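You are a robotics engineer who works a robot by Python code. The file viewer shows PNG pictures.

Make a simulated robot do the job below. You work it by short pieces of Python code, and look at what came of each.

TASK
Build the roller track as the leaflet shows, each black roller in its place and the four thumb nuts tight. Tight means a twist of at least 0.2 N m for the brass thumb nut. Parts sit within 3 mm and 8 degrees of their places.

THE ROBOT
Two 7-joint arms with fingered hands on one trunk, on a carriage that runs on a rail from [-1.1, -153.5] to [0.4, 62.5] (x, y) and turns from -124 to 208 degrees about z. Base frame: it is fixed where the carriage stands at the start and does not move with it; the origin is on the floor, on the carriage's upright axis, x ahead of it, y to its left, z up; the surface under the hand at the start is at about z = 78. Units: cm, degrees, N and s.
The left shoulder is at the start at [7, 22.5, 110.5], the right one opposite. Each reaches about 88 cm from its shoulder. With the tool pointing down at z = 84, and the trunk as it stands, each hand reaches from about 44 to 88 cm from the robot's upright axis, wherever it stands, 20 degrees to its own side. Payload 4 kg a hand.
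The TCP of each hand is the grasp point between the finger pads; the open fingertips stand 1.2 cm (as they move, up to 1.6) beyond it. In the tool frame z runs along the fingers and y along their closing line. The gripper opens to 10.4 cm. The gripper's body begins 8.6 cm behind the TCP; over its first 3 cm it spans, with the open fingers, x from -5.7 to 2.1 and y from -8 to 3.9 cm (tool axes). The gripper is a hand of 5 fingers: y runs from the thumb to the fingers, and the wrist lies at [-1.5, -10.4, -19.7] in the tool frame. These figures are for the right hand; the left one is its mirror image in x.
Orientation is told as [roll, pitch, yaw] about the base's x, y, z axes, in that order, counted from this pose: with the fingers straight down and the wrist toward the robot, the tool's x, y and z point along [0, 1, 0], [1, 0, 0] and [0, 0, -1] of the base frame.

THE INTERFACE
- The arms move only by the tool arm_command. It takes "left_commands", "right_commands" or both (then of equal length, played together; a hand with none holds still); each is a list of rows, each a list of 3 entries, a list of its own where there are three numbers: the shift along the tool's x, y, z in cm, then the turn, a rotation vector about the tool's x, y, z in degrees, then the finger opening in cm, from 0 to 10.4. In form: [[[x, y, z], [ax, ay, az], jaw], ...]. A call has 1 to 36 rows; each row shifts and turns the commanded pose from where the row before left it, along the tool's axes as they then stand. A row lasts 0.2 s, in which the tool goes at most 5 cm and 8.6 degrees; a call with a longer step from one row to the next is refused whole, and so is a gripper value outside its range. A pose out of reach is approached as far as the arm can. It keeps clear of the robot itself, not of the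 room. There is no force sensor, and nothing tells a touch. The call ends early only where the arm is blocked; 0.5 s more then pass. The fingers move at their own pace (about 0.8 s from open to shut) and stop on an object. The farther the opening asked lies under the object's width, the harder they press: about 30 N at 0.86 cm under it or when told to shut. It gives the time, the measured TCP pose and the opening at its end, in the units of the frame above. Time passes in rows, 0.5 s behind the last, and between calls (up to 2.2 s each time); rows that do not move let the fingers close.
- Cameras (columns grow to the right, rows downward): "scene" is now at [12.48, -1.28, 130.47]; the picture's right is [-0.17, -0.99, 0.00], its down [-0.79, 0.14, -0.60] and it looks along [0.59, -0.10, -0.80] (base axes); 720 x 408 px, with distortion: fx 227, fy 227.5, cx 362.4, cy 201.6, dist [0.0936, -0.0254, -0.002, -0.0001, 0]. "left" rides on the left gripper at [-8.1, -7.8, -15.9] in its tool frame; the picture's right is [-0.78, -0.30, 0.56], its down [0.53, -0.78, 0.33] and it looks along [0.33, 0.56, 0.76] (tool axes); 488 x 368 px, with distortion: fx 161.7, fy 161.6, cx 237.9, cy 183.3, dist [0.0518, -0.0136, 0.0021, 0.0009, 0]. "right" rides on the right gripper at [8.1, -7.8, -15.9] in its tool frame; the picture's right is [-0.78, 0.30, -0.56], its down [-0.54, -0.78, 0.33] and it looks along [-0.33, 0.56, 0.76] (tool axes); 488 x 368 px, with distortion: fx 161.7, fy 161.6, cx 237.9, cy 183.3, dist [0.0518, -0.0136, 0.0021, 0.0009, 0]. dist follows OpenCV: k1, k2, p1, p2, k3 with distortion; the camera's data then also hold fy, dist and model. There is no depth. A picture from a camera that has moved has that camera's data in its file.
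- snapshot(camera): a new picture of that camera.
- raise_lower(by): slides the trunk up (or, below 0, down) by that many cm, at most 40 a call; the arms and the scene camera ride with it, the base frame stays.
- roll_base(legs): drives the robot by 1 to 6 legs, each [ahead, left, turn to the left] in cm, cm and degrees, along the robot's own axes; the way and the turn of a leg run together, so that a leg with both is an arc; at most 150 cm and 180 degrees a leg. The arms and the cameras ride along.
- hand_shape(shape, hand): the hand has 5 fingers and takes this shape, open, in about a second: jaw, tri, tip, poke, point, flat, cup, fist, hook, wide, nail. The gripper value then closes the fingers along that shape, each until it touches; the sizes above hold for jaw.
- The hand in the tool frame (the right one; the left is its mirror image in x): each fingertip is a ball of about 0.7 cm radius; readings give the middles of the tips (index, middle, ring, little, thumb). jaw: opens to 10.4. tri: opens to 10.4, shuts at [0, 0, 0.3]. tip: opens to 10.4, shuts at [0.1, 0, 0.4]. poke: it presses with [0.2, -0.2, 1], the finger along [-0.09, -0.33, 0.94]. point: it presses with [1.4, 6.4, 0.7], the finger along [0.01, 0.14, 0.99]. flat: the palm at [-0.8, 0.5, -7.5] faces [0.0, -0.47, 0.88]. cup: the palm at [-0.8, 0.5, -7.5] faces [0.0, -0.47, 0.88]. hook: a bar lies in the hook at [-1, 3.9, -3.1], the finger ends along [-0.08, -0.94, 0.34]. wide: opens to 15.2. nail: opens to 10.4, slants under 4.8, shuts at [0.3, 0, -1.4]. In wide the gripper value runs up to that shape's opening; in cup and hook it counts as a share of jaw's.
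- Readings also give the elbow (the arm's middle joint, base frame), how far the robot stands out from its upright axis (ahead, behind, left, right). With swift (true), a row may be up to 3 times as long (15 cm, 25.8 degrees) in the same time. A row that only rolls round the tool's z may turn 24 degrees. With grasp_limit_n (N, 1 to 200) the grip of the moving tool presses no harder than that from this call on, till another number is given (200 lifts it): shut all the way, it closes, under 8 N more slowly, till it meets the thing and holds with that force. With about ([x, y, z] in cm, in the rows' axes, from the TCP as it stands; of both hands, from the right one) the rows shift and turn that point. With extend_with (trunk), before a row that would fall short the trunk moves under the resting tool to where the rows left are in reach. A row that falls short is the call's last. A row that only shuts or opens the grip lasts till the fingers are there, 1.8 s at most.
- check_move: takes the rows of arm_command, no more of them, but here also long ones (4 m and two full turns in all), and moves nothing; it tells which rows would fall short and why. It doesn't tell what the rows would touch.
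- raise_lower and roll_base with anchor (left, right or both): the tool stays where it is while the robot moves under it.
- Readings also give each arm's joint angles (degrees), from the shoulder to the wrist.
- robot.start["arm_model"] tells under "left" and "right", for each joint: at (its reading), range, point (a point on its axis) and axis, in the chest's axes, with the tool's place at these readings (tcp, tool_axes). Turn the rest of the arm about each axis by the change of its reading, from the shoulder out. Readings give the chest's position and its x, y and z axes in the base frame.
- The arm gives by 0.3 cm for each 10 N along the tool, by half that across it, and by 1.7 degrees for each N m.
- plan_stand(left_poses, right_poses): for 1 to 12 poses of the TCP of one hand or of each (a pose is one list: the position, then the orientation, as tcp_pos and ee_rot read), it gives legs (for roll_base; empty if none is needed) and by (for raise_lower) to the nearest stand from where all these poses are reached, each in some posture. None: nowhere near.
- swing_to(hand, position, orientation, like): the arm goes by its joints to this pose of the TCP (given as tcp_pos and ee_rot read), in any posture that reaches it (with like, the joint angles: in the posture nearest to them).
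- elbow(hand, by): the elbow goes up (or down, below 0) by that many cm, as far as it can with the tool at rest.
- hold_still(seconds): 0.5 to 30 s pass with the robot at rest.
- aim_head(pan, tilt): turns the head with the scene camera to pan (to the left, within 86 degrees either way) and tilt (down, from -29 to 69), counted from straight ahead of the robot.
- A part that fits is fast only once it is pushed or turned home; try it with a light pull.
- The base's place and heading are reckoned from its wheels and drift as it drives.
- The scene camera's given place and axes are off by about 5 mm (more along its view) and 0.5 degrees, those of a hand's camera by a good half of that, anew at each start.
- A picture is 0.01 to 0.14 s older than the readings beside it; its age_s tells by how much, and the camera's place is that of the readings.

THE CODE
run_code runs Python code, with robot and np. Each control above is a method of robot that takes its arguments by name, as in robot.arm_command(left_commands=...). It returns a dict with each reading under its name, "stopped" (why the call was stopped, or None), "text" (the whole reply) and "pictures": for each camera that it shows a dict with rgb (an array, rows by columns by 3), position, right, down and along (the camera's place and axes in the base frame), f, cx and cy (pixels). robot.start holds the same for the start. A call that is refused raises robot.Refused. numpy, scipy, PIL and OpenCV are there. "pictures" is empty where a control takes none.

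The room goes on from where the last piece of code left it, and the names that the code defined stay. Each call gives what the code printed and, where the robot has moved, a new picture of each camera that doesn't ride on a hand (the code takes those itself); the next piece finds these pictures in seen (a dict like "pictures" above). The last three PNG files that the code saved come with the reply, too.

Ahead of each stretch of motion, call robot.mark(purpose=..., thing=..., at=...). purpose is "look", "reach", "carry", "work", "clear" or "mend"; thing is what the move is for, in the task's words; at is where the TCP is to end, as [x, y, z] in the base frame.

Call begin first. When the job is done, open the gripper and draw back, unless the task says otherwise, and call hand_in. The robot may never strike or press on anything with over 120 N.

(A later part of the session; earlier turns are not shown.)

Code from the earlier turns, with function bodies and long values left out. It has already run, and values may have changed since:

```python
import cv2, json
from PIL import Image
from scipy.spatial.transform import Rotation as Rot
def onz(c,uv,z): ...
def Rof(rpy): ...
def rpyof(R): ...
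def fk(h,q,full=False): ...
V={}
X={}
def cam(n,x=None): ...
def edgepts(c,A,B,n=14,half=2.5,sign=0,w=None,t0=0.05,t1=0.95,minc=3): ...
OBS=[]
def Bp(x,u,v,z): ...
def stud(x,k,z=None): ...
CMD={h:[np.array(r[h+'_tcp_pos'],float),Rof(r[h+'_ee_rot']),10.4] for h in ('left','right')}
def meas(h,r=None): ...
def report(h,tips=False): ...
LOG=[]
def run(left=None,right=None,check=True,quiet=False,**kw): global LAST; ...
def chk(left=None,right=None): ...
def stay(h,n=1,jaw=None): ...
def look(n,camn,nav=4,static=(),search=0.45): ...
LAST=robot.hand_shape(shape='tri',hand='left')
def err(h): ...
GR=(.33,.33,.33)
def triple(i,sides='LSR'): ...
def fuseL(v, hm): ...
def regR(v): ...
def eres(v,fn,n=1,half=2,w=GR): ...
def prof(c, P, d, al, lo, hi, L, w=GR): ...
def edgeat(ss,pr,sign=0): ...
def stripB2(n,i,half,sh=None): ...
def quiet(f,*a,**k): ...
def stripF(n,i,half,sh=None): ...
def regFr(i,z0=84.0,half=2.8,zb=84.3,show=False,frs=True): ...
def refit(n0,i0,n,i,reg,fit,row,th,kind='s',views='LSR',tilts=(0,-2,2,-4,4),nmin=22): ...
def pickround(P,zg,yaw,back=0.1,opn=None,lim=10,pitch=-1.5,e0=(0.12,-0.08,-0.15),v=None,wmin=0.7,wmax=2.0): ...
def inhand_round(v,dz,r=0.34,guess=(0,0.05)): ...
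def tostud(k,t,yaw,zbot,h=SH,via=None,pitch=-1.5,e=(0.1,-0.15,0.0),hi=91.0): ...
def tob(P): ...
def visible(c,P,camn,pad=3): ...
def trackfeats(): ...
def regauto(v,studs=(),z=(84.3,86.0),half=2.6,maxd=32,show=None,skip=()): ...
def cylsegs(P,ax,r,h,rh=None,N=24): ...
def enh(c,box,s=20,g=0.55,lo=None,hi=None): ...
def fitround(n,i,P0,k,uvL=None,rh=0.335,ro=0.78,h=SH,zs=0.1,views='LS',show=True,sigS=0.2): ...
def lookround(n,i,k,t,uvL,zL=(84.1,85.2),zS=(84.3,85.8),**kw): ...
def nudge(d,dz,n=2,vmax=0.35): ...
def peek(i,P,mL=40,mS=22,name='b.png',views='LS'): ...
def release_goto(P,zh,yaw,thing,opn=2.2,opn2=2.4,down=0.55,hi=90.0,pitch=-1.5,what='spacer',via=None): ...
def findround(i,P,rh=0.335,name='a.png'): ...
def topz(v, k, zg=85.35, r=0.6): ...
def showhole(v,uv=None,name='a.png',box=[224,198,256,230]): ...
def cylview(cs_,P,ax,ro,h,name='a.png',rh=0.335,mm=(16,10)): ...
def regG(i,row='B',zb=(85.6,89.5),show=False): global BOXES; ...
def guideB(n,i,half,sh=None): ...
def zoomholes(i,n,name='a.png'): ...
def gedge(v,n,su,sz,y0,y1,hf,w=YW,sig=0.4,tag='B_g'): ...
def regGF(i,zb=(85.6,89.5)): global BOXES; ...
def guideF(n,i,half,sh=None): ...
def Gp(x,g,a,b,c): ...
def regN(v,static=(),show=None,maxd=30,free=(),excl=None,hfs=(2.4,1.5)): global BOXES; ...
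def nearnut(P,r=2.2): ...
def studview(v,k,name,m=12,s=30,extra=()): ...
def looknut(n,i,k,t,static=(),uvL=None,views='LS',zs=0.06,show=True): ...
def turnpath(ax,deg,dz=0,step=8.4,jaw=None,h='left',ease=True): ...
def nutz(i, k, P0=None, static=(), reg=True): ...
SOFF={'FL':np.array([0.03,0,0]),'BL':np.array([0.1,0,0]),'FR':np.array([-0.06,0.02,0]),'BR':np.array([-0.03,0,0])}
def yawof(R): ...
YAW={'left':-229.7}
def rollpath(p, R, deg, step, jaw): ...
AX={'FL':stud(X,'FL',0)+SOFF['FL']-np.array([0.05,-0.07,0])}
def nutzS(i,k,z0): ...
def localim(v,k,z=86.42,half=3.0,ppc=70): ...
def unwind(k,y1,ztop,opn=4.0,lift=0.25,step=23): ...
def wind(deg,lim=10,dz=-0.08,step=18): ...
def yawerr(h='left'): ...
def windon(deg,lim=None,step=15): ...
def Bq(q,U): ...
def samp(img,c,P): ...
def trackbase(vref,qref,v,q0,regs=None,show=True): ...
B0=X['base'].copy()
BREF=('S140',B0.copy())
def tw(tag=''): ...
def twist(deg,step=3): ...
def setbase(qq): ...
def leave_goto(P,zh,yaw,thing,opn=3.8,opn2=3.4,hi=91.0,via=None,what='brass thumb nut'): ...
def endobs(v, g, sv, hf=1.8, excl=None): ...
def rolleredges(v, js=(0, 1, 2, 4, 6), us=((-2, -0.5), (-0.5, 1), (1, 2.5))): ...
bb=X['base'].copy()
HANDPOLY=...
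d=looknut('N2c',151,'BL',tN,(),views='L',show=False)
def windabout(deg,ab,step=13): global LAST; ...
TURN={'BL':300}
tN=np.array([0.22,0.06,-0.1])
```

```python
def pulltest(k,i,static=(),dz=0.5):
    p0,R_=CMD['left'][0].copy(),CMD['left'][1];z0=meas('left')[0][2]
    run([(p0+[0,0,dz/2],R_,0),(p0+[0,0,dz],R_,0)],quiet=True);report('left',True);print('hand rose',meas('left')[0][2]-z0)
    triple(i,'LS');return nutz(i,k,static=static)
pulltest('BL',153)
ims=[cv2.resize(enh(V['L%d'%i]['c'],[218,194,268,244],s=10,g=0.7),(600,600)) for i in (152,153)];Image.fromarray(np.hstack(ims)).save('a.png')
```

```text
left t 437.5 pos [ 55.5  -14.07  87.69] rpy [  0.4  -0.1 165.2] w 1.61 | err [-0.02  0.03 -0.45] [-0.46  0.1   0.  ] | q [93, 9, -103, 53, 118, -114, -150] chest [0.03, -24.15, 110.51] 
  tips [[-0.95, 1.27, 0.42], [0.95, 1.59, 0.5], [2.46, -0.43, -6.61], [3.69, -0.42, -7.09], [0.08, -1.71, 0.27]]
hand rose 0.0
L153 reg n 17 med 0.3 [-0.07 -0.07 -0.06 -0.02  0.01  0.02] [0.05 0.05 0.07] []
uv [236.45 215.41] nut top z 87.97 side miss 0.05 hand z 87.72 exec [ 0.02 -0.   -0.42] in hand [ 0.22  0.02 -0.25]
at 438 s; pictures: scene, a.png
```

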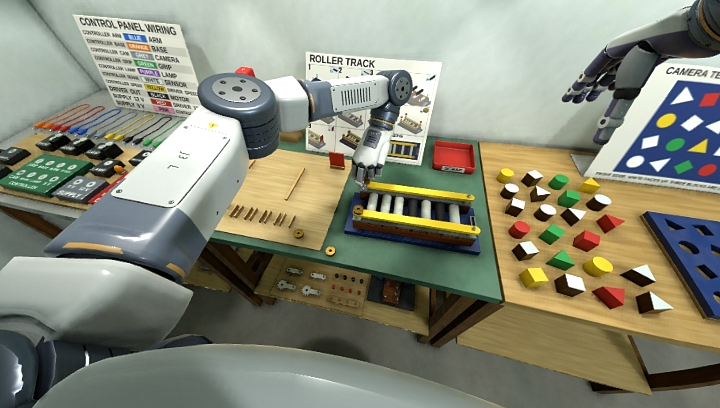

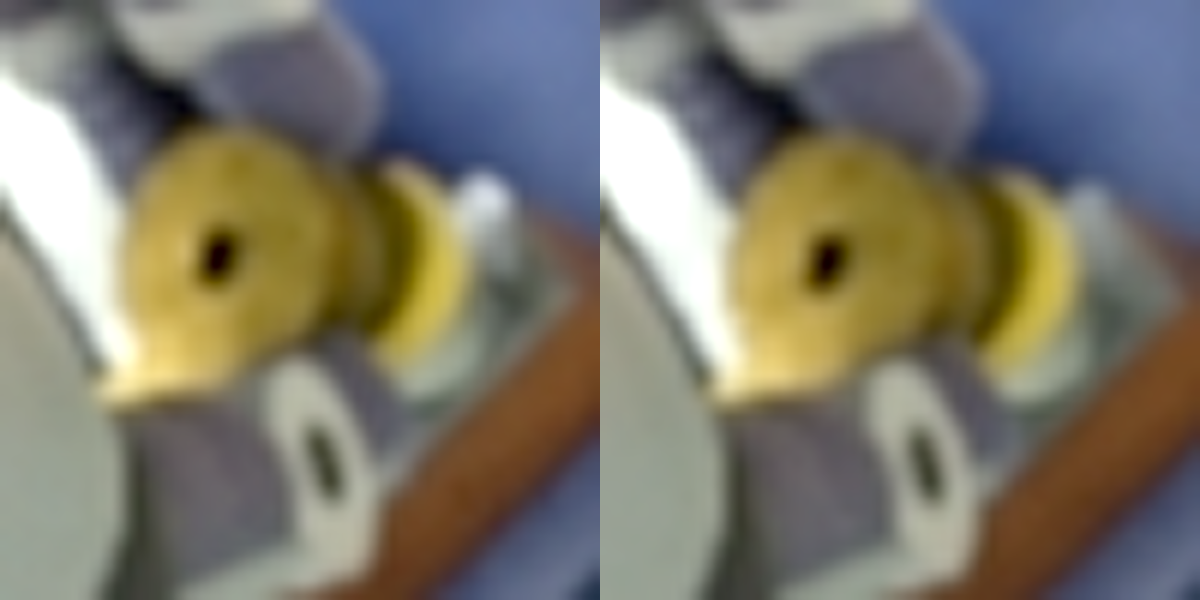

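```python
AX['BL']=stud(X,'BL',0)+SOFF['BL']-np.array([0.03,-0.02,0])
def stuck():
    t=np.array(LAST['left_fingertips']);lag=(t[0,0]+t[1,0])/2-t[4,0]
    return lag,(lag>0.36 or t[4,1]>-1.2 or np.hypot(*err('left')[:2])>0.38)
def stroke(k,y0,deg,top,lim=10,step=18):
    unwind(k,y0,top-0.1);wind(deg,lim=lim,dz=-0.05,step=step);TURN[k]+=deg;lag,bad_=stuck();print('   turned',TURN[k],'finger lag %.2f'%lag,'wrist lag %.2f'%yawerr());return bad_
idx=153
for top_ in (87.95,87.87,87.79):
    b_=stroke('BL',105,300,top_);idx+=1;triple(idx,'LS');tN=np.array([0,0,0.08]);nutz(idx,'BL')
    if b_: break
peek(idx,stud(X,'BL',87.8),mL=35,mS=18,name='a.png');qq=trackbase(*BREF,'S%d'%idx,X['base'])
```

```text
left t 442.8 pos [ 55.32 -14.28  87.82] rpy [ -0.2   0.1 105.2] w 3.54 | err [-0.09 -0.03 -0.18] [-0.04 -0.22  0.2 ] | q [102, 8, -115, 75, 100, -107, 166] chest [0.04, -24.36, 110.45] 
left t 447.8 pos [ 55.33 -14.41  87.88] rpy [  0.9  -0.3 165.2] w 1.83 | err [-0.08 -0.16 -0.07] [-0.79  0.52  0.2 ] | q [93, 9, -102, 54, 118, -114, -149] chest [0.05, -24.35, 110.4] 
  tips [[-0.95, 1.54, 0.4], [0.81, 1.34, 0.33], [2.57, -0.42, -6.54], [3.71, -0.52, -7.11], [-0.03, -1.89, 0.27]]
   turned 600 finger lag -0.04 wrist lag 0.20
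L154 reg n 19 med 0.41 [-0.04 -0.05 -0.01 -0.01  0.01  0.04] [0.05 0.05 0.07] []
uv [239.17 215.34] nut top z 88.0 side miss 0.15 hand z 87.84 exec [-0.06 -0.19 -0.11] in hand [-0.08 -0.15 -0.16]
left t 453.1 pos [ 55.31 -14.44  87.89] rpy [ -0.1   0.1 105.2] w 3.43 | err [-0.1  -0.19 -0.03] [-0.07 -0.12  0.2 ] | q [102, 8, -114, 75, 99, -108, 166] chest [-0.24, -24.24, 110.45] 
left t 458.2 pos [ 55.39 -14.33  87.73] rpy [  0.2   0.  165.1] w 1.56 | err [-0.02 -0.08 -0.14] [-0.19  0.05  0.1 ] | q [92, 10, -102, 54, 118, -114, -149] chest [-0.17, -24.3, 110.54] 
  tips [[-0.97, 1.28, 0.31], [0.9, 1.63, 0.4], [2.45, -0.46, -6.52], [3.7, -0.54, -7.01], [0.05, -1.74, 0.3]]
   turned 900 finger lag -0.08 wrist lag 0.10
L155 reg n 18 med 0.32 [-0.03  0.03 -0.03  0.03  0.01 -0.02] [0.05 0.05 0.07] []
uv [238.41 215.18] nut top z 87.91 side miss 0.09 hand z 87.72 exec [-0.06 -0.02 -0.15] in hand [ 0.03 -0.15 -0.19]
left t 463.5 pos [ 55.44 -14.16  87.85] rpy [ -0.2   0.2 105.2] w 3.52 | err [0.03 0.09 0.01] [-0.14 -0.25  0.2 ] | q [102, 8, -114, 75, 100, -108, 166] chest [-0.17, -24.27, 110.62] 
left t 469.1 pos [ 55.22 -14.25  87.65] rpy [  0.6  -0.1 165.3] w 1.84 | err [-0.19  0.   -0.14] [-0.55  0.25  0.3 ] | q [92, 10, -101, 54, 117, -115, -149] chest [-0.19, -24.28, 110.61] 
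  tips [[-0.93, 1.36, 0.46], [0.78, 1.35, 0.37], [2.43, -0.45, -6.48], [3.7, -0.56, -6.96], [0.01, -1.92, 0.17]]
   turned 1200 finger lag -0.09 wrist lag 0.30
L156 reg n 21 med 0.22 [-0.02  0.03 -0.05 -0.01 -0.03  0.05] [0.05 0.05 0.07] []
uv [239.97 215.54] nut top z 87.75 side miss 0.03 hand z 87.63 exec [-0.09 -0.12 -0.16] in hand [-0.11 -0.12 -0.11]
S156 base [ 50.78 -27.88   1.77] shift [-0.24 -0.11  1.13] rms [0.12 0.14 0.24 0.13 0.19 0.06 0.13 0.99 0.06]
at 469 s; pictures: scene, a.png
```

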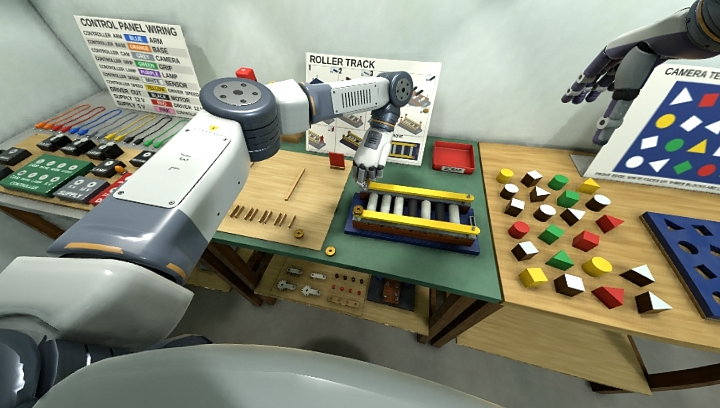

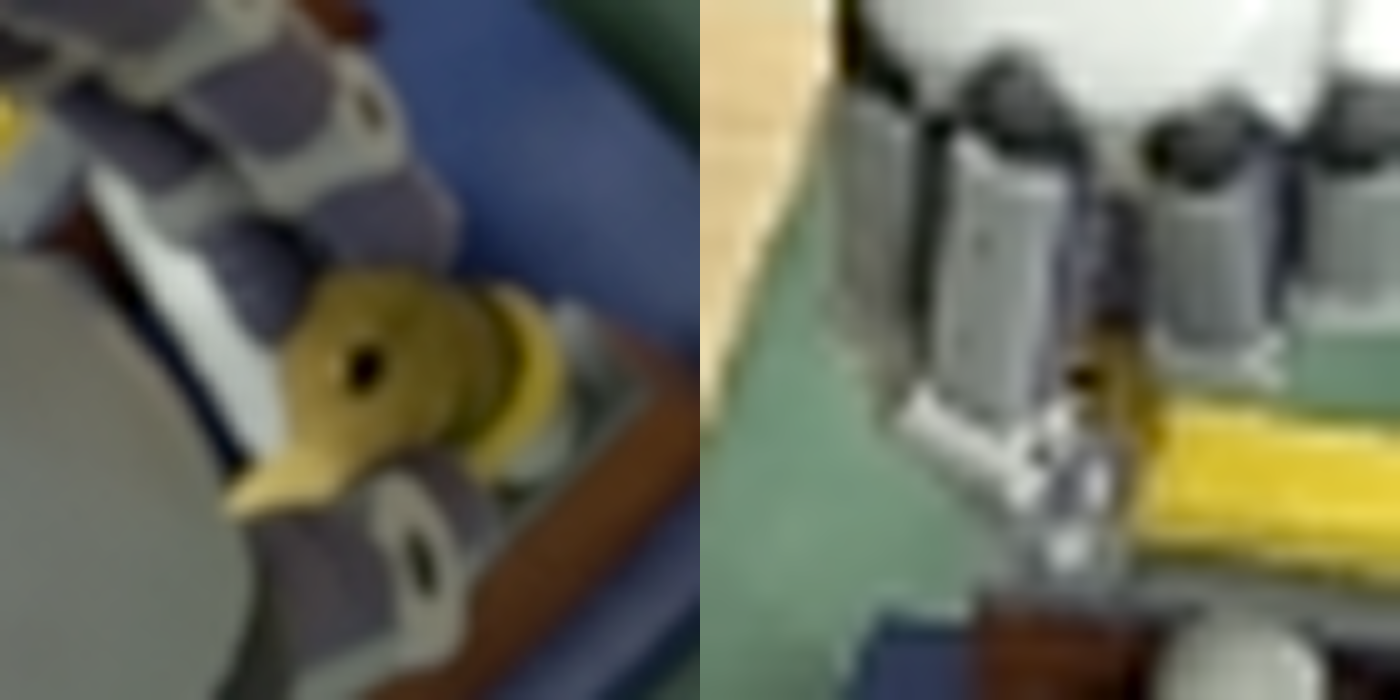

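```python
def seekseat(k,y0,y1,top,segs,lim=11):
    unwind(k,y0,top-0.1);first=True
    for dg in segs:
        if first: wind(dg,lim=lim,dz=-0.05,step=16);first=False
        else: windon(dg,step=14)
        TURN[k]+=dg;lag,b=stuck();print('   turned',TURN[k],'finger lag %.2f'%lag,'wrist lag %.2f'%yawerr())
        if b or lag>0.22: return True
    return False
s_=seekseat('BL',105,-195,87.72,(150,75,75))
idx+=1;triple(idx,'LS');nutz(idx,'BL');peek(idx,stud(X,'BL',87.8),mL=35,mS=18,name='a.png');qq=trackbase(*BREF,'S%d'%idx,X['base']);print(s_)
```

```text
left t 474.4 pos [ 55.44 -14.27  87.61] rpy [ -0.1   0.3 105.2] w 3.57 | err [ 0.03 -0.02 -0.16] [-0.26 -0.17  0.2 ] | q [103, 8, -115, 75, 100, -107, 166] chest [-0.17, -24.28, 110.54] 
left t 477.9 pos [ 55.42 -14.39  87.63] rpy [  0.2  -0.2 -44.8] w 1.74 | err [ 0.01 -0.14 -0.09] [ 0.   -0.28  0.2 ] | q [112, 40, -124, 107, 83, -32, 28] chest [-0.22, -24.23, 110.47] 
  tips [[-0.94, 1.49, 0.43], [1.02, 1.49, 0.5], [2.46, -0.42, -6.6], [3.72, -0.49, -7.11], [0.01, -1.68, 0.28]]
   turned 1350 finger lag 0.03 wrist lag 0.20
left t 479.7 pos [ 55.2  -14.18  87.61] rpy [   0.3   -0.1 -119.4] w 1.77 | err [-0.21  0.07 -0.11] [-0.24 -0.21  0.6 ] | q [92, 31, -98, 74, 130, -77, -84] chest [-0.15, -24.11, 110.5] 
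  tips [[-0.73, 1.41, 0.44], [1.02, 1.49, 0.5], [2.46, -0.42, -6.6], [3.72, -0.49, -7.11], [-0.09, -1.7, 0.18]]
   turned 1425 finger lag 0.24 wrist lag 0.60
L157 reg n 21 med 0.29 [ 0.03 -0.03 -0.04 -0.03 -0.05  0.06] [0.04 0.05 0.06] []
uv [238.5  214.52] nut top z 87.67 side miss -0.1 hand z 87.63 exec [-0.06 -0.03 -0.09] in hand [ 0.01  0.02 -0.04]
S157 base [ 50.78 -27.89   1.73] shift [-0.24 -0.12  1.09] rms [0.14 0.13 0.21 0.14 0.11 0.08 0.09 0.66 0.1 ]
True
at 480 s; pictures: scene, a.png
```

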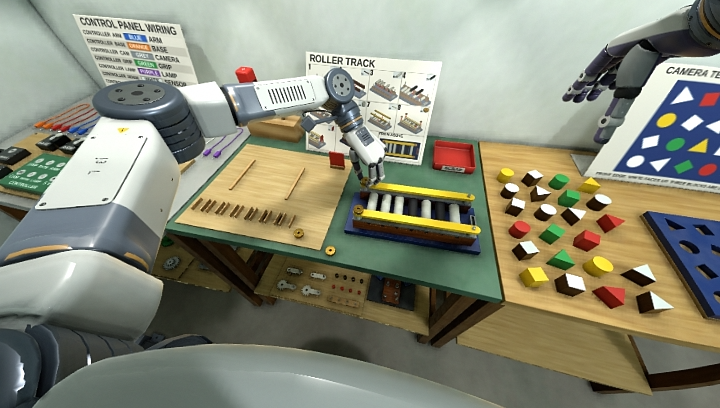

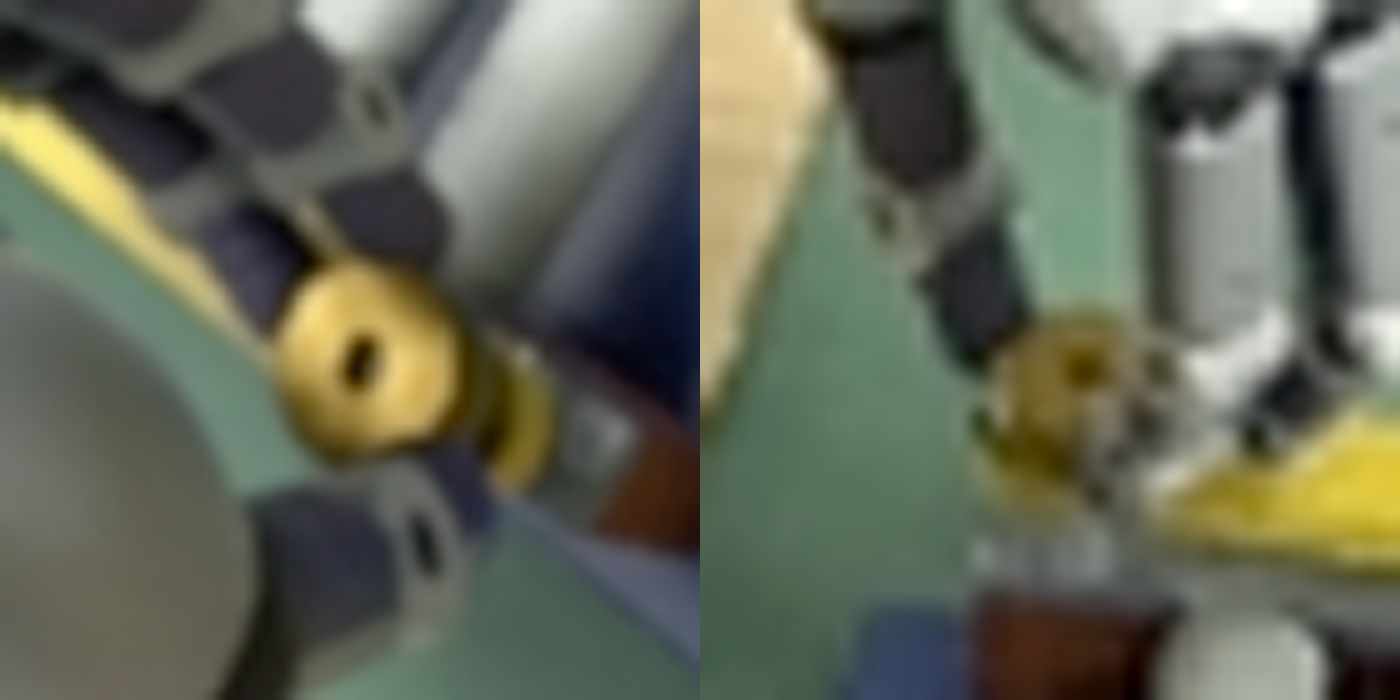

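```python
def tighten(k,n=4,dg=8,lagmax=0.62,base=0.2):
    run(stay('left',2,0.0),grasp_limit_n=30,quiet=True);tw('grip')
    for j in range(n):
        t=twist(dg,dg/3+0.01);TURN[k]+=dg;lag,b=stuck();print('   finger lag %.2f'%lag)
        if lag>lagmax or t[4,1]>-1.25 or yawerr()>base+1.0 or np.hypot(*err('left')[:2])>0.45: break
tighten('BL',3)
idx+=1;triple(idx,'LS');nutz(idx,'BL');peek(idx,stud(X,'BL',87.8),mL=35,mS=18,name='a.png');qq=trackbase(*BREF,'S%d'%idx,X['base'])
```

```text
grip yaw -120 lag 0.40 err [-0.15  0.16 -0.01] w 1.43 idx [-0.71, 1.47, 0.37] mid [1.41, 1.2, 0.27] th [0.07, -1.53, 0.18]
 yaw -128 lag 0.50 err [ 0.18  0.04 -0.03] w 1.16 idx [-1.45, 1.02, 0.33] mid [1.42, 1.02, 0.32] th [0.07, -1.53, 0.18]
   finger lag -0.09
 yaw -136 lag 0.30 err [-0.15  0.18 -0.07] w 1.21 idx [-1.04, 0.99, 0.24] mid [0.98, 1.5, 0.43] th [0.69, -1.46, 0.13]
   finger lag -0.72
 yaw -144 lag 0.10 err [ 0.18 -0.35  0.02] w 1.34 idx [-0.36, 1.58, 0.39] mid [0.89, 1.24, 0.25] th [-0.15, -1.63, 0.27]
   finger lag 0.42
L158 reg n 19 med 0.49 [-0.01 -0.04  0.06  0.03  0.01  0.  ] [0.05 0.05 0.06] []
uv [240.97 213.53] nut top z 87.71 side miss -0.07 hand z 87.68 exec [ 0.13 -0.24 -0.04] in hand [-0.28 -0.   -0.04]
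S158 base [ 50.78 -27.87   1.77] shift [-0.24 -0.1   1.13] rms [0.12 0.13 0.22 0.15 0.12 0.07 0.07 0.66 0.09]
at 484 s; pictures: scene, a.png
```

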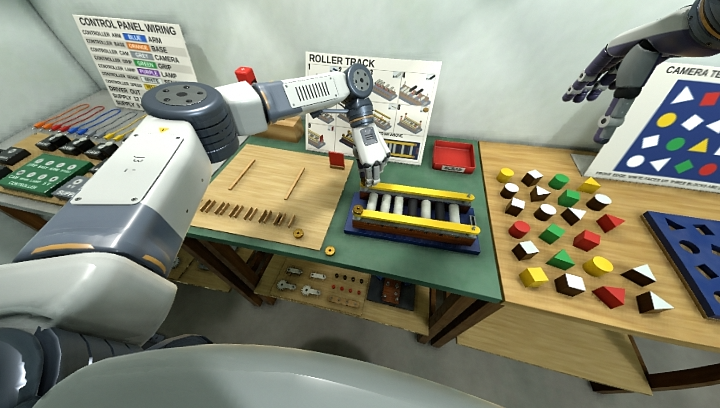

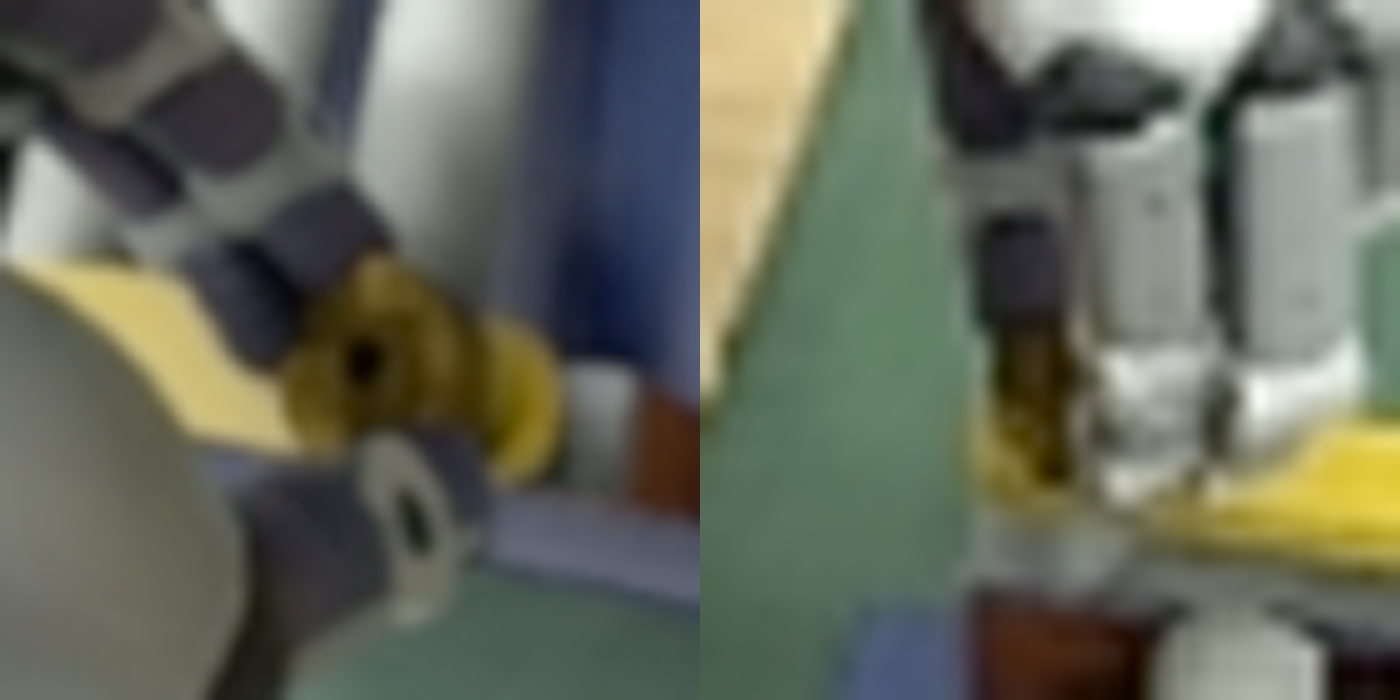

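```python
def lag2():
    C=np.array(LAST['chest axes'],float).T;Rf=fk('left',np.array(LAST['left_joint angles'],float))[1]
    a=yawerr();b=Rot.from_matrix(Rf@CMD['left'][1].T).as_rotvec(degrees=True)[2]+0.2
    return (a+b)/2
def tw(tag=''):
    t=np.array(LAST['left_fingertips'])
    print(tag,'yaw %.0f'%YAW['left'],'lag %.2f (%.2f)'%(lag2(),yawerr()),'fing %.2f'%stuck()[0],'err',err('left'),'w',LAST['left_grip_width'],'idx',t[0].tolist(),'mid',t[1].tolist(),'th',t[4].tolist());return t
def regrip(k,y1,top,lim,opn=3.9):
    R0=Rof([0,0,YAW['left']]);p0=CMD['left'][0].copy();pA=np.r_[AX[k][:2],top+0.1]
    ps=[(p0,CMD['left'][1],opn),(pA,R0,opn)]+rollpath(pA,R0,y1+6-YAW['left'],20,opn);R1=ps[-1][1]
    ps+=[(pA,R1,3.0)]+rollpath(pA,R1,-6,3,3.0)
    assert 'every row is in reach' in quiet(chk,ps)
    run(ps,quiet=True);YAW['left']=y1;tw('free');b=lag2()
    run(stay('left',1,0.0),grasp_limit_n=lim,quiet=True);tw('grip');return b
b0=regrip('BL',-110,87.67,20)
for j in range(5):
    t=twist(3,1.5)
    if t[4,1]>-1.25 or lag2()>b0+0.9 or np.hypot(*err('left')[:2])>0.45: break
idx+=1;triple(idx,'LS');nutz(idx,'BL');peek(idx,stud(X,'BL',87.8),mL=35,mS=18,name='a.png');qq=trackbase(*BREF,'S%d'%idx,X['base'])
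```

```text
free yaw -110 lag 0.25 (0.20) fing 0.13 err [-0.03 -0.1  -0.1 ] w 3.01 idx [-0.77, 2.25, 0.46] mid [0.94, 2.26, 0.41] th [-0.05, -2.45, 0.3]
grip yaw -110 lag 0.24 (0.20) fing 0.04 err [-0.04 -0.12 -0.15] w 1.97 idx [-0.84, 1.33, 0.27] mid [0.94, 1.37, 0.36] th [0.01, -1.8, 0.28]
 yaw -113 lag 0.24 (0.30) fing 0.07 err [-0.03 -0.06 -0.14] w 1.74 idx [-0.85, 1.34, 0.28] mid [0.94, 1.45, 0.35] th [-0.03, -1.72, 0.17]
 yaw -116 lag 0.42 (0.40) fing 0.15 err [-0.04 -0.09 -0.12] w 1.62 idx [-0.85, 1.34, 0.28] mid [0.91, 1.47, 0.38] th [-0.12, -1.68, 0.37]
 yaw -119 lag 0.50 (0.50) fing 0.03 err [-0.03 -0.09 -0.11] w 1.62 idx [-0.85, 1.34, 0.28] mid [0.91, 1.47, 0.38] th [0.0, -1.66, 0.28]
 yaw -122 lag 0.57 (0.50) fing -0.19 err [-0.09 -0.03 -0.12] w 1.59 idx [-0.96, 1.32, 0.32] mid [0.91, 1.47, 0.38] th [0.17, -1.71, 0.19]
 yaw -125 lag 0.28 (0.20) fing -0.18 err [ 0.03 -0.14 -0.2 ] w 1.54 idx [-0.99, 1.37, 0.34] mid [0.82, 1.45, 0.47] th [0.09, -1.62, 0.22]
L159 reg n 22 med 0.21 [-0.12 -0.03 -0.04 -0.    0.04 -0.02] [0.04 0.05 0.06] []
uv [239.9  214.11] nut top z 87.7 side miss -0.12 hand z 87.66 exec [-0.02 -0.13 -0.11] in hand [-0.11 -0.03 -0.04]
S159 base [ 50.77 -27.88   1.72] shift [-0.25 -0.11  1.08] rms [0.13 0.1  0.21 0.18 0.11 0.08 0.09 0.65 0.09]
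at 493 s; pictures: scene, a.png
```

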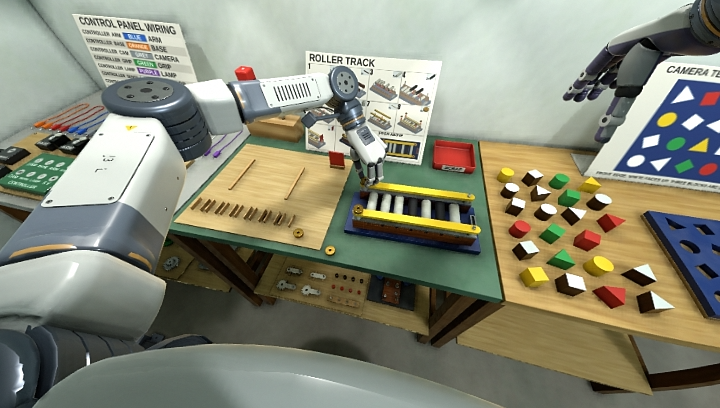

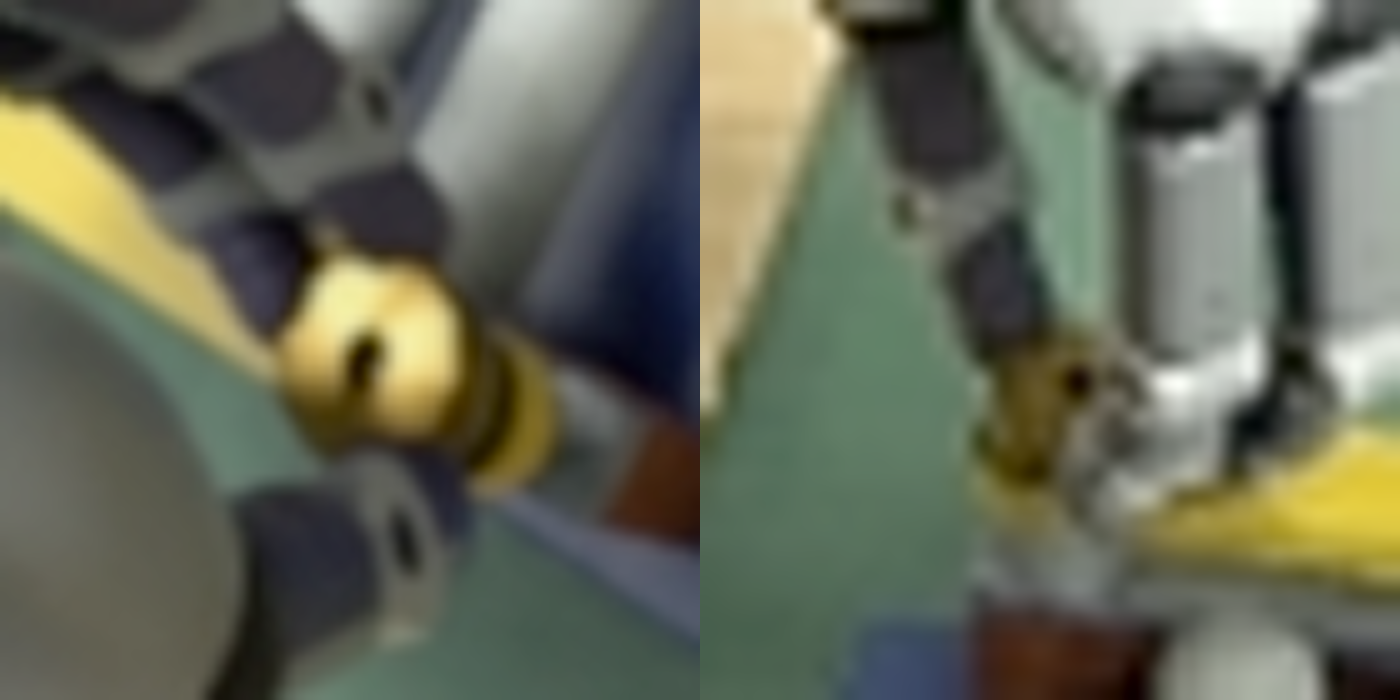

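```python
TURN['BL']+=15
def creep(k,segs,lim=None,thr=0.3):
    for j,dg in enumerate(segs):
        p,R=CMD['left'][0].copy(),CMD['left'][1];ps=rollpath(p,R,-dg,9,0)
        assert 'every row is in reach' in quiet(chk,ps)
        run(ps,quiet=True,**({'grasp_limit_n':lim} if lim and j==0 else {}));YAW['left']-=dg;TURN[k]+=dg;tw(str(TURN[k]));lag,b=stuck()
        if b or lag>thr: return True
    return False
s_=creep('BL',(35,35),lim=14);print(s_)
idx+=1;triple(idx,'LS');nutz(idx,'BL');peek(idx,stud(X,'BL',87.8),mL=35,mS=18,name='a.png')
```

```text
1499 yaw -160 lag 0.36 (0.40) fing 0.09 err [ 0.05 -0.2  -0.07] w 1.62 idx [-0.92, 1.45, 0.38] mid [0.9, 1.33, 0.39] th [-0.1, -1.72, 0.31]
1534 yaw -195 lag 0.38 (0.40) fing 0.27 err [-0.06 -0.13  0.01] w 1.65 idx [-0.78, 1.53, 0.44] mid [0.9, 1.33, 0.39] th [-0.21, -1.82, 0.3]
False
L160 reg n 17 med 0.27 [-0.03 -0.03 -0.05  0.01 -0.    0.04] [0.05 0.05 0.07] []
uv [240.03 215.38] nut top z 87.7 side miss 0.11 hand z 87.78 exec [-0.01 -0.13  0.01] in hand [-0.05 -0.09  0.08]
at 495 s; pictures: scene, a.png
```

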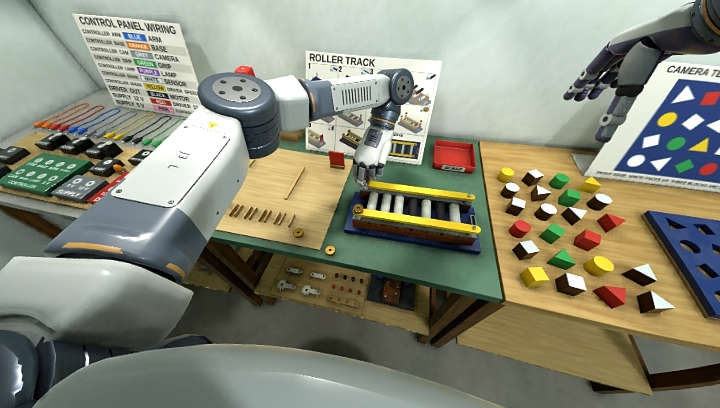

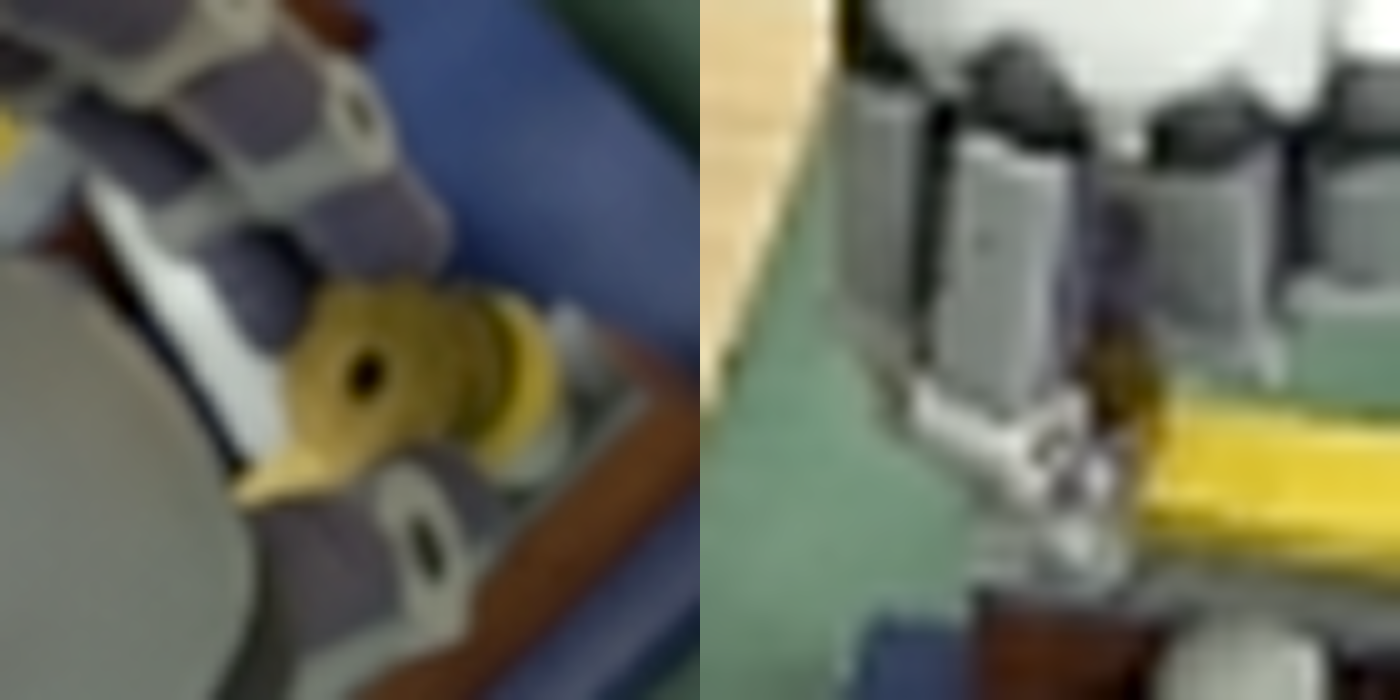

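```python
b0=regrip('BL',60,87.65,18)
for j in range(5):
    t=twist(6,2);TURN['BL']+=6
    if t[4,1]>-1.25 or lag2()>b0+0.9 or np.hypot(*err('left')[:2])>0.45 or stuck()[0]>0.7: break
idx+=1;triple(idx,'LS');nutz(idx,'BL');nutzS(idx,'BL',87.65);peek(idx,stud(X,'BL',87.8),mL=35,mS=18,name='a.png');qq=trackbase(*BREF,'S%d'%idx,X['base'])
```

```text
free yaw 60 lag 0.16 (0.10) fing 0.01 err [0.02 0.1  0.01] w 3.05 idx [-0.96, 2.15, 0.36] mid [0.92, 2.32, 0.43] th [-0.03, -2.24, 0.34]
grip yaw 60 lag 0.23 (0.20) fing -0.02 err [ 0.11  0.06 -0.05] w 1.75 idx [-0.91, 1.31, 0.44] mid [0.85, 1.35, 0.41] th [-0.01, -1.83, 0.31]
 yaw 54 lag 0.22 (0.20) fing 0.15 err [ 0.12  0.05 -0.05] w 1.68 idx [-0.76, 1.33, 0.4] mid [1.01, 1.19, 0.24] th [-0.03, -1.88, 0.29]
 yaw 48 lag 0.60 (0.60) fing 0.27 err [ 0.08  0.01 -0.06] w 1.57 idx [-0.87, 1.31, 0.4] mid [1.01, 1.19, 0.24] th [-0.2, -1.81, 0.25]
 yaw 42 lag 0.47 (0.50) fing 0.31 err [-0.03  0.07 -0.07] w 1.59 idx [-0.77, 1.23, 0.4] mid [0.99, 1.25, 0.28] th [-0.2, -1.81, 0.25]
 yaw 36 lag 0.84 (0.80) fing 0.20 err [-0.05  0.04 -0.07] w 1.59 idx [-0.77, 1.23, 0.4] mid [0.96, 1.26, 0.26] th [-0.11, -1.67, 0.22]
 yaw 30 lag 0.62 (0.60) fing 0.02 err [-0.07  0.04 -0.05] w 1.59 idx [-0.84, 1.39, 0.4] mid [0.96, 1.26, 0.26] th [0.04, -1.75, 0.17]
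L161 reg n 21 med 0.69 [ 0.02  0.08  0.16 -0.02 -0.02  0.16] [0.03 0.06 0.03] []
uv [239.96 215.23] nut top z 87.61 side miss -0.01 hand z 87.89 exec [-0.02 -0.03  0.14] in hand [-0.02  0.05  0.28]
S nut top z 87.57 side -0.39
S161 base [ 50.77 -27.89   1.78] shift [-0.25 -0.12  1.14] rms [0.13 0.2  0.29 0.14 0.14 0.12 0.09 0.69 0.07]
at 508 s; pictures: scene, a.png
```

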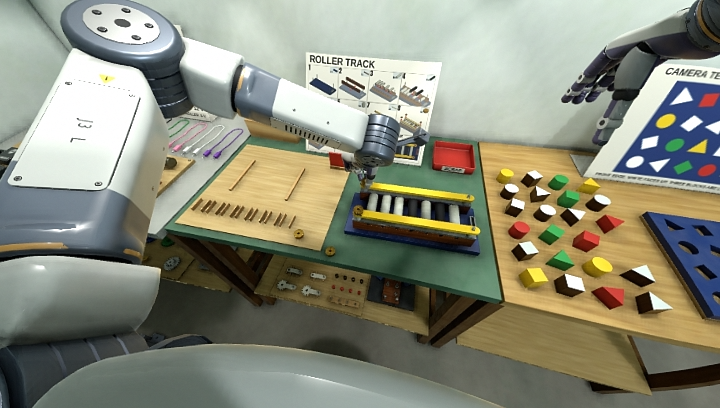

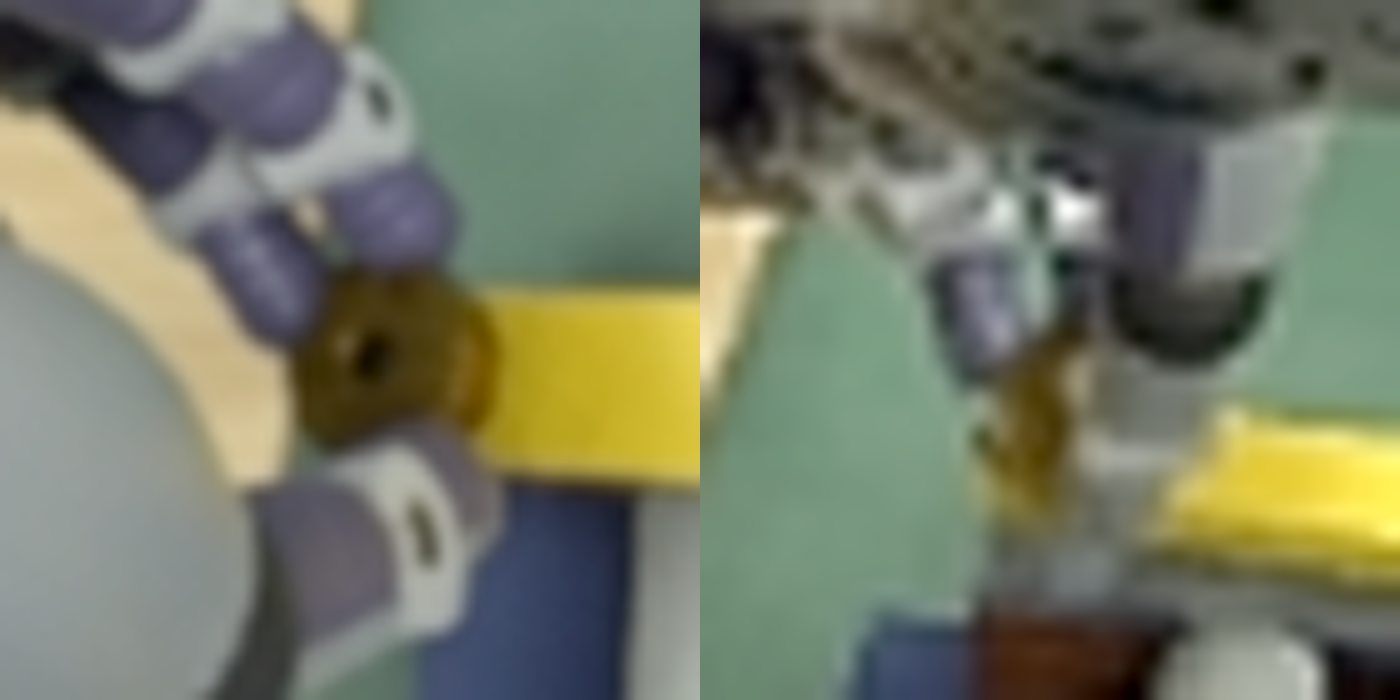

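```python
l0=lag2();run(stay('left',1,3.2),quiet=True);tw('open');print('lag drop',l0-lag2(),'-> N m',(l0-lag2())/1.7)
idx+=1;triple(idx,'LS');nutz(idx,'BL')
ims=[cv2.resize(enh(V['L%d'%i]['c'],[222,198,258,234],s=15,g=0.7),(600,600)) for i in (idx-1,idx)];Image.fromarray(np.hstack(ims)).save('a.png')
```

```text
open yaw 30 lag 0.22 (0.20) fing 0.12 err [ 0.01 -0.08 -0.05] w 3.34 idx [-0.86, 2.3, 0.38] mid [0.89, 2.34, 0.39] th [-0.1, -2.38, 0.33]
lag drop 0.40726626390837783 -> N m 0.2395683905343399
L162 reg n 21 med 0.47 [ 0.09  0.    0.21 -0.01 -0.01  0.08] [0.03 0.06 0.03] []
uv [240.51 214.71] nut top z 87.52 side miss 0.0 hand z 87.88 exec [-0.04 -0.06  0.13] in hand [0.   0.08 0.36]
at 510 s; pictures: scene, a.png
```

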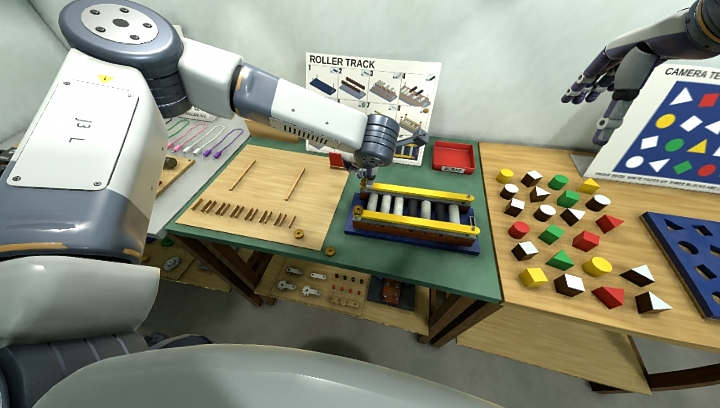

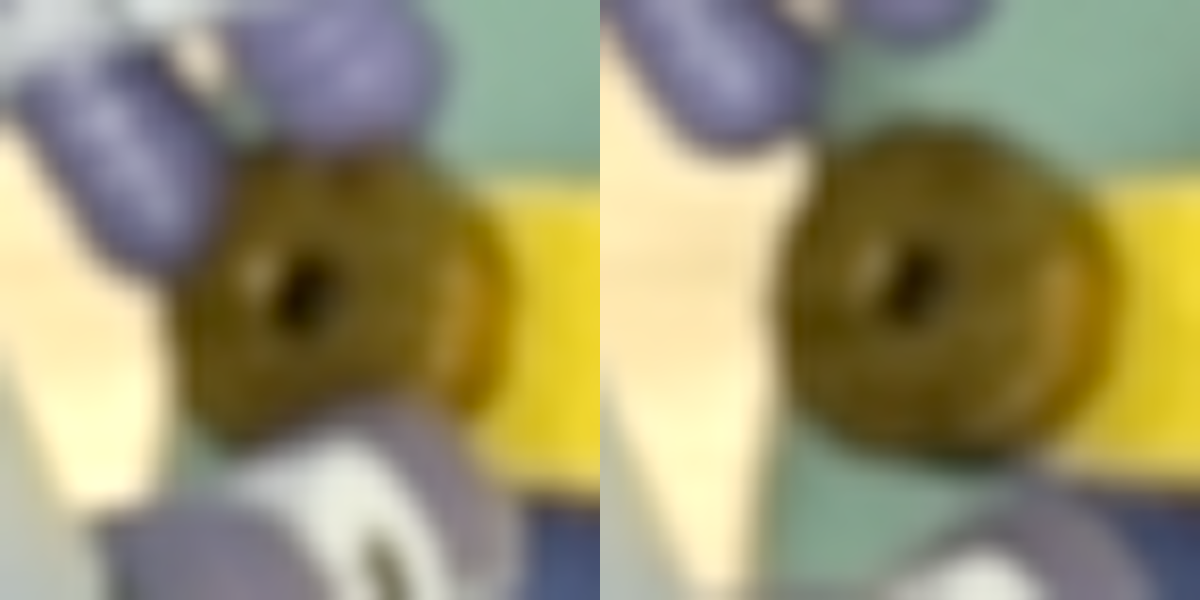

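```python
p,R=CMD['left'][0]-[0,0,0.2],CMD['left'][1]
run([(p,R,3.2),(p,R,0),(p,R,0)],grasp_limit_n=25,quiet=True);tw('grip');b0=0.22;pk=[]
for j in range(5):
    t=twist(5,2.5);TURN['BL']+=5;pk.append(lag2()-b0)
    if t[4,1]>-1.25 or lag2()>b0+0.75 or np.hypot(*err('left')[:2])>0.45 or stuck()[0]>0.7: break
print(np.array(pk)/1.7)
idx+=1;triple(idx,'LS');nutz(idx,'BL');peek(idx,stud(X,'BL',87.8),mL=35,mS=18,name='a.png');qq=trackbase(*BREF,'S%d'%idx,X['base'])
```

```text
grip yaw 30 lag 0.24 (0.20) fing 0.07 err [-0.02 -0.02 -0.09] w 1.5 idx [-0.89, 1.46, 0.46] mid [0.79, 1.35, 0.32] th [-0.12, -1.66, 0.3]
 yaw 25 lag 0.70 (0.70) fing 0.10 err [-0.07  0.09 -0.08] w 1.5 idx [-0.89, 1.46, 0.46] mid [0.79, 1.35, 0.32] th [-0.15, -1.68, 0.36]
 yaw 20 lag 0.50 (0.50) fing 0.24 err [-0.08  0.06 -0.08] w 1.49 idx [-0.79, 1.47, 0.4] mid [0.92, 1.26, 0.24] th [-0.18, -1.62, 0.26]
 yaw 15 lag 0.45 (0.40) fing 0.26 err [-0.17  0.07 -0.03] w 1.48 idx [-0.79, 1.47, 0.4] mid [0.95, 1.17, 0.31] th [-0.18, -1.62, 0.26]
 yaw 10 lag 0.38 (0.40) fing 0.20 err [-0.12  0.02 -0.02] w 1.48 idx [-0.79, 1.47, 0.4] mid [1.1, 1.18, 0.38] th [-0.04, -1.6, 0.26]
 yaw 5 lag 0.81 (0.80) fing 0.08 err [ 0.05 -0.07 -0.1 ] w 1.44 idx [-0.91, 1.45, 0.41] mid [1.08, 1.29, 0.4] th [0.01, -1.63, 0.19]
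[0.28 0.17 0.14 0.09 0.35]
L163 reg n 34 med 0.47 [ 0.01 -0.01 -0.02  0.    0.03  0.16] [0.03 0.06 0.02] []
uv [238.71 213.96] nut top z 87.63 side miss -0.01 hand z 87.55 exec [-0.02  0.01  0.  ] in hand [-0.04  0.05 -0.07]
S163 base [ 50.77 -27.9    1.73] shift [-0.26 -0.13  1.09] rms [0.11 0.19 0.2  0.11 0.14 0.08 0.09 0.6  0.08]
at 515 s; pictures: scene, a.png
```

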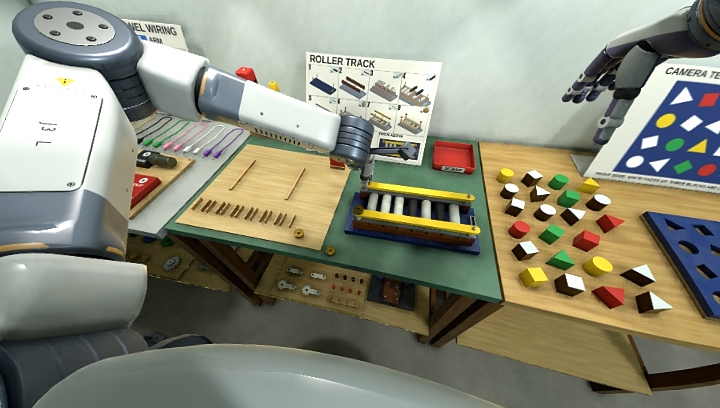

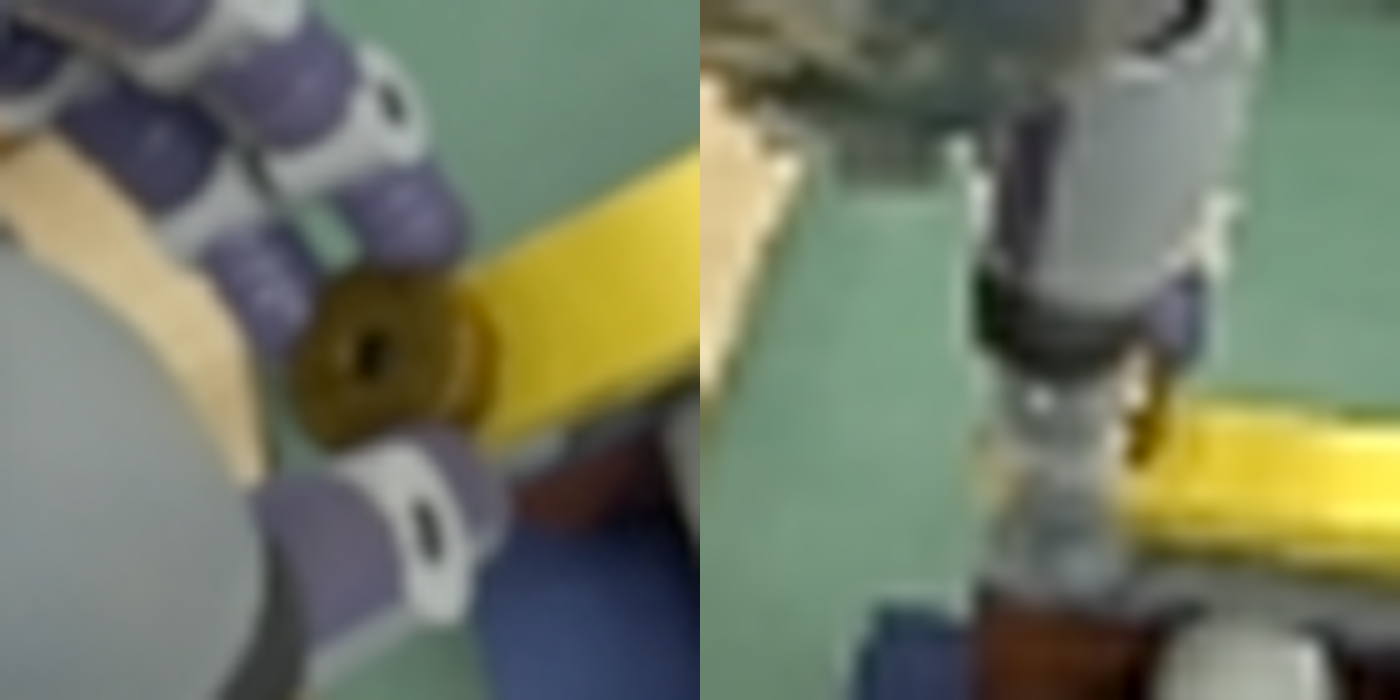

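```python
l0=lag2();robot.mark(purpose='clear',thing='second brass thumb nut',at=[55.4,-14.3,91.0]);run(stay('left',1,3.6),quiet=True);tw('open');print('lag drop',l0-lag2(),'-> N m',(l0-lag2())/1.7)
for j,(h,pc,Rc,(pm,Rm),qj) in enumerate(LOG):
    if j>len(LOG)-75 and abs(pc[0]-45.45)<0.1 and abs(pc[2]-87.75)<0.05:
        Rf=fk(h,np.array(qj,float))[1];print(j,round(rpyof(Rc)[2],1),Rot.from_matrix(Rm@Rc.T).as_rotvec(degrees=True),round(Rot.from_matrix(Rf@Rc.T).as_rotvec(degrees=True)[2]+0.2,2),pm-pc)
```

```text
open yaw 5 lag 0.44 (0.40) fing 0.12 err [ 0.08 -0.04 -0.23] w 3.71 idx [-0.72, 2.55, 0.28] mid [0.9, 2.47, 0.44] th [-0.03, -2.54, 0.28]
lag drop 0.3657309174371601 -> N m 0.21513583378656476
192 -70.0 [-0.28 -0.1  -0.2 ] -0.18 [ 0.01 -0.1  -0.07]
193 -76.0 [-0.31 -0.39  0.4 ] 0.46 [ 0.42 -0.08 -0.06]
194 -81.0 [-0.23 -0.44  0.3 ] 0.45 [0.17 0.01 0.04]
195 -91.0 [-0.3 -0.2  0.7] 0.69 [ 0.3  -0.02 -0.03]
196 -91.0 [-0.09  0.3  -0.1 ] -0.07 [-0.12 -0.06 -0.14]
at 517 s; pictures: scene
```

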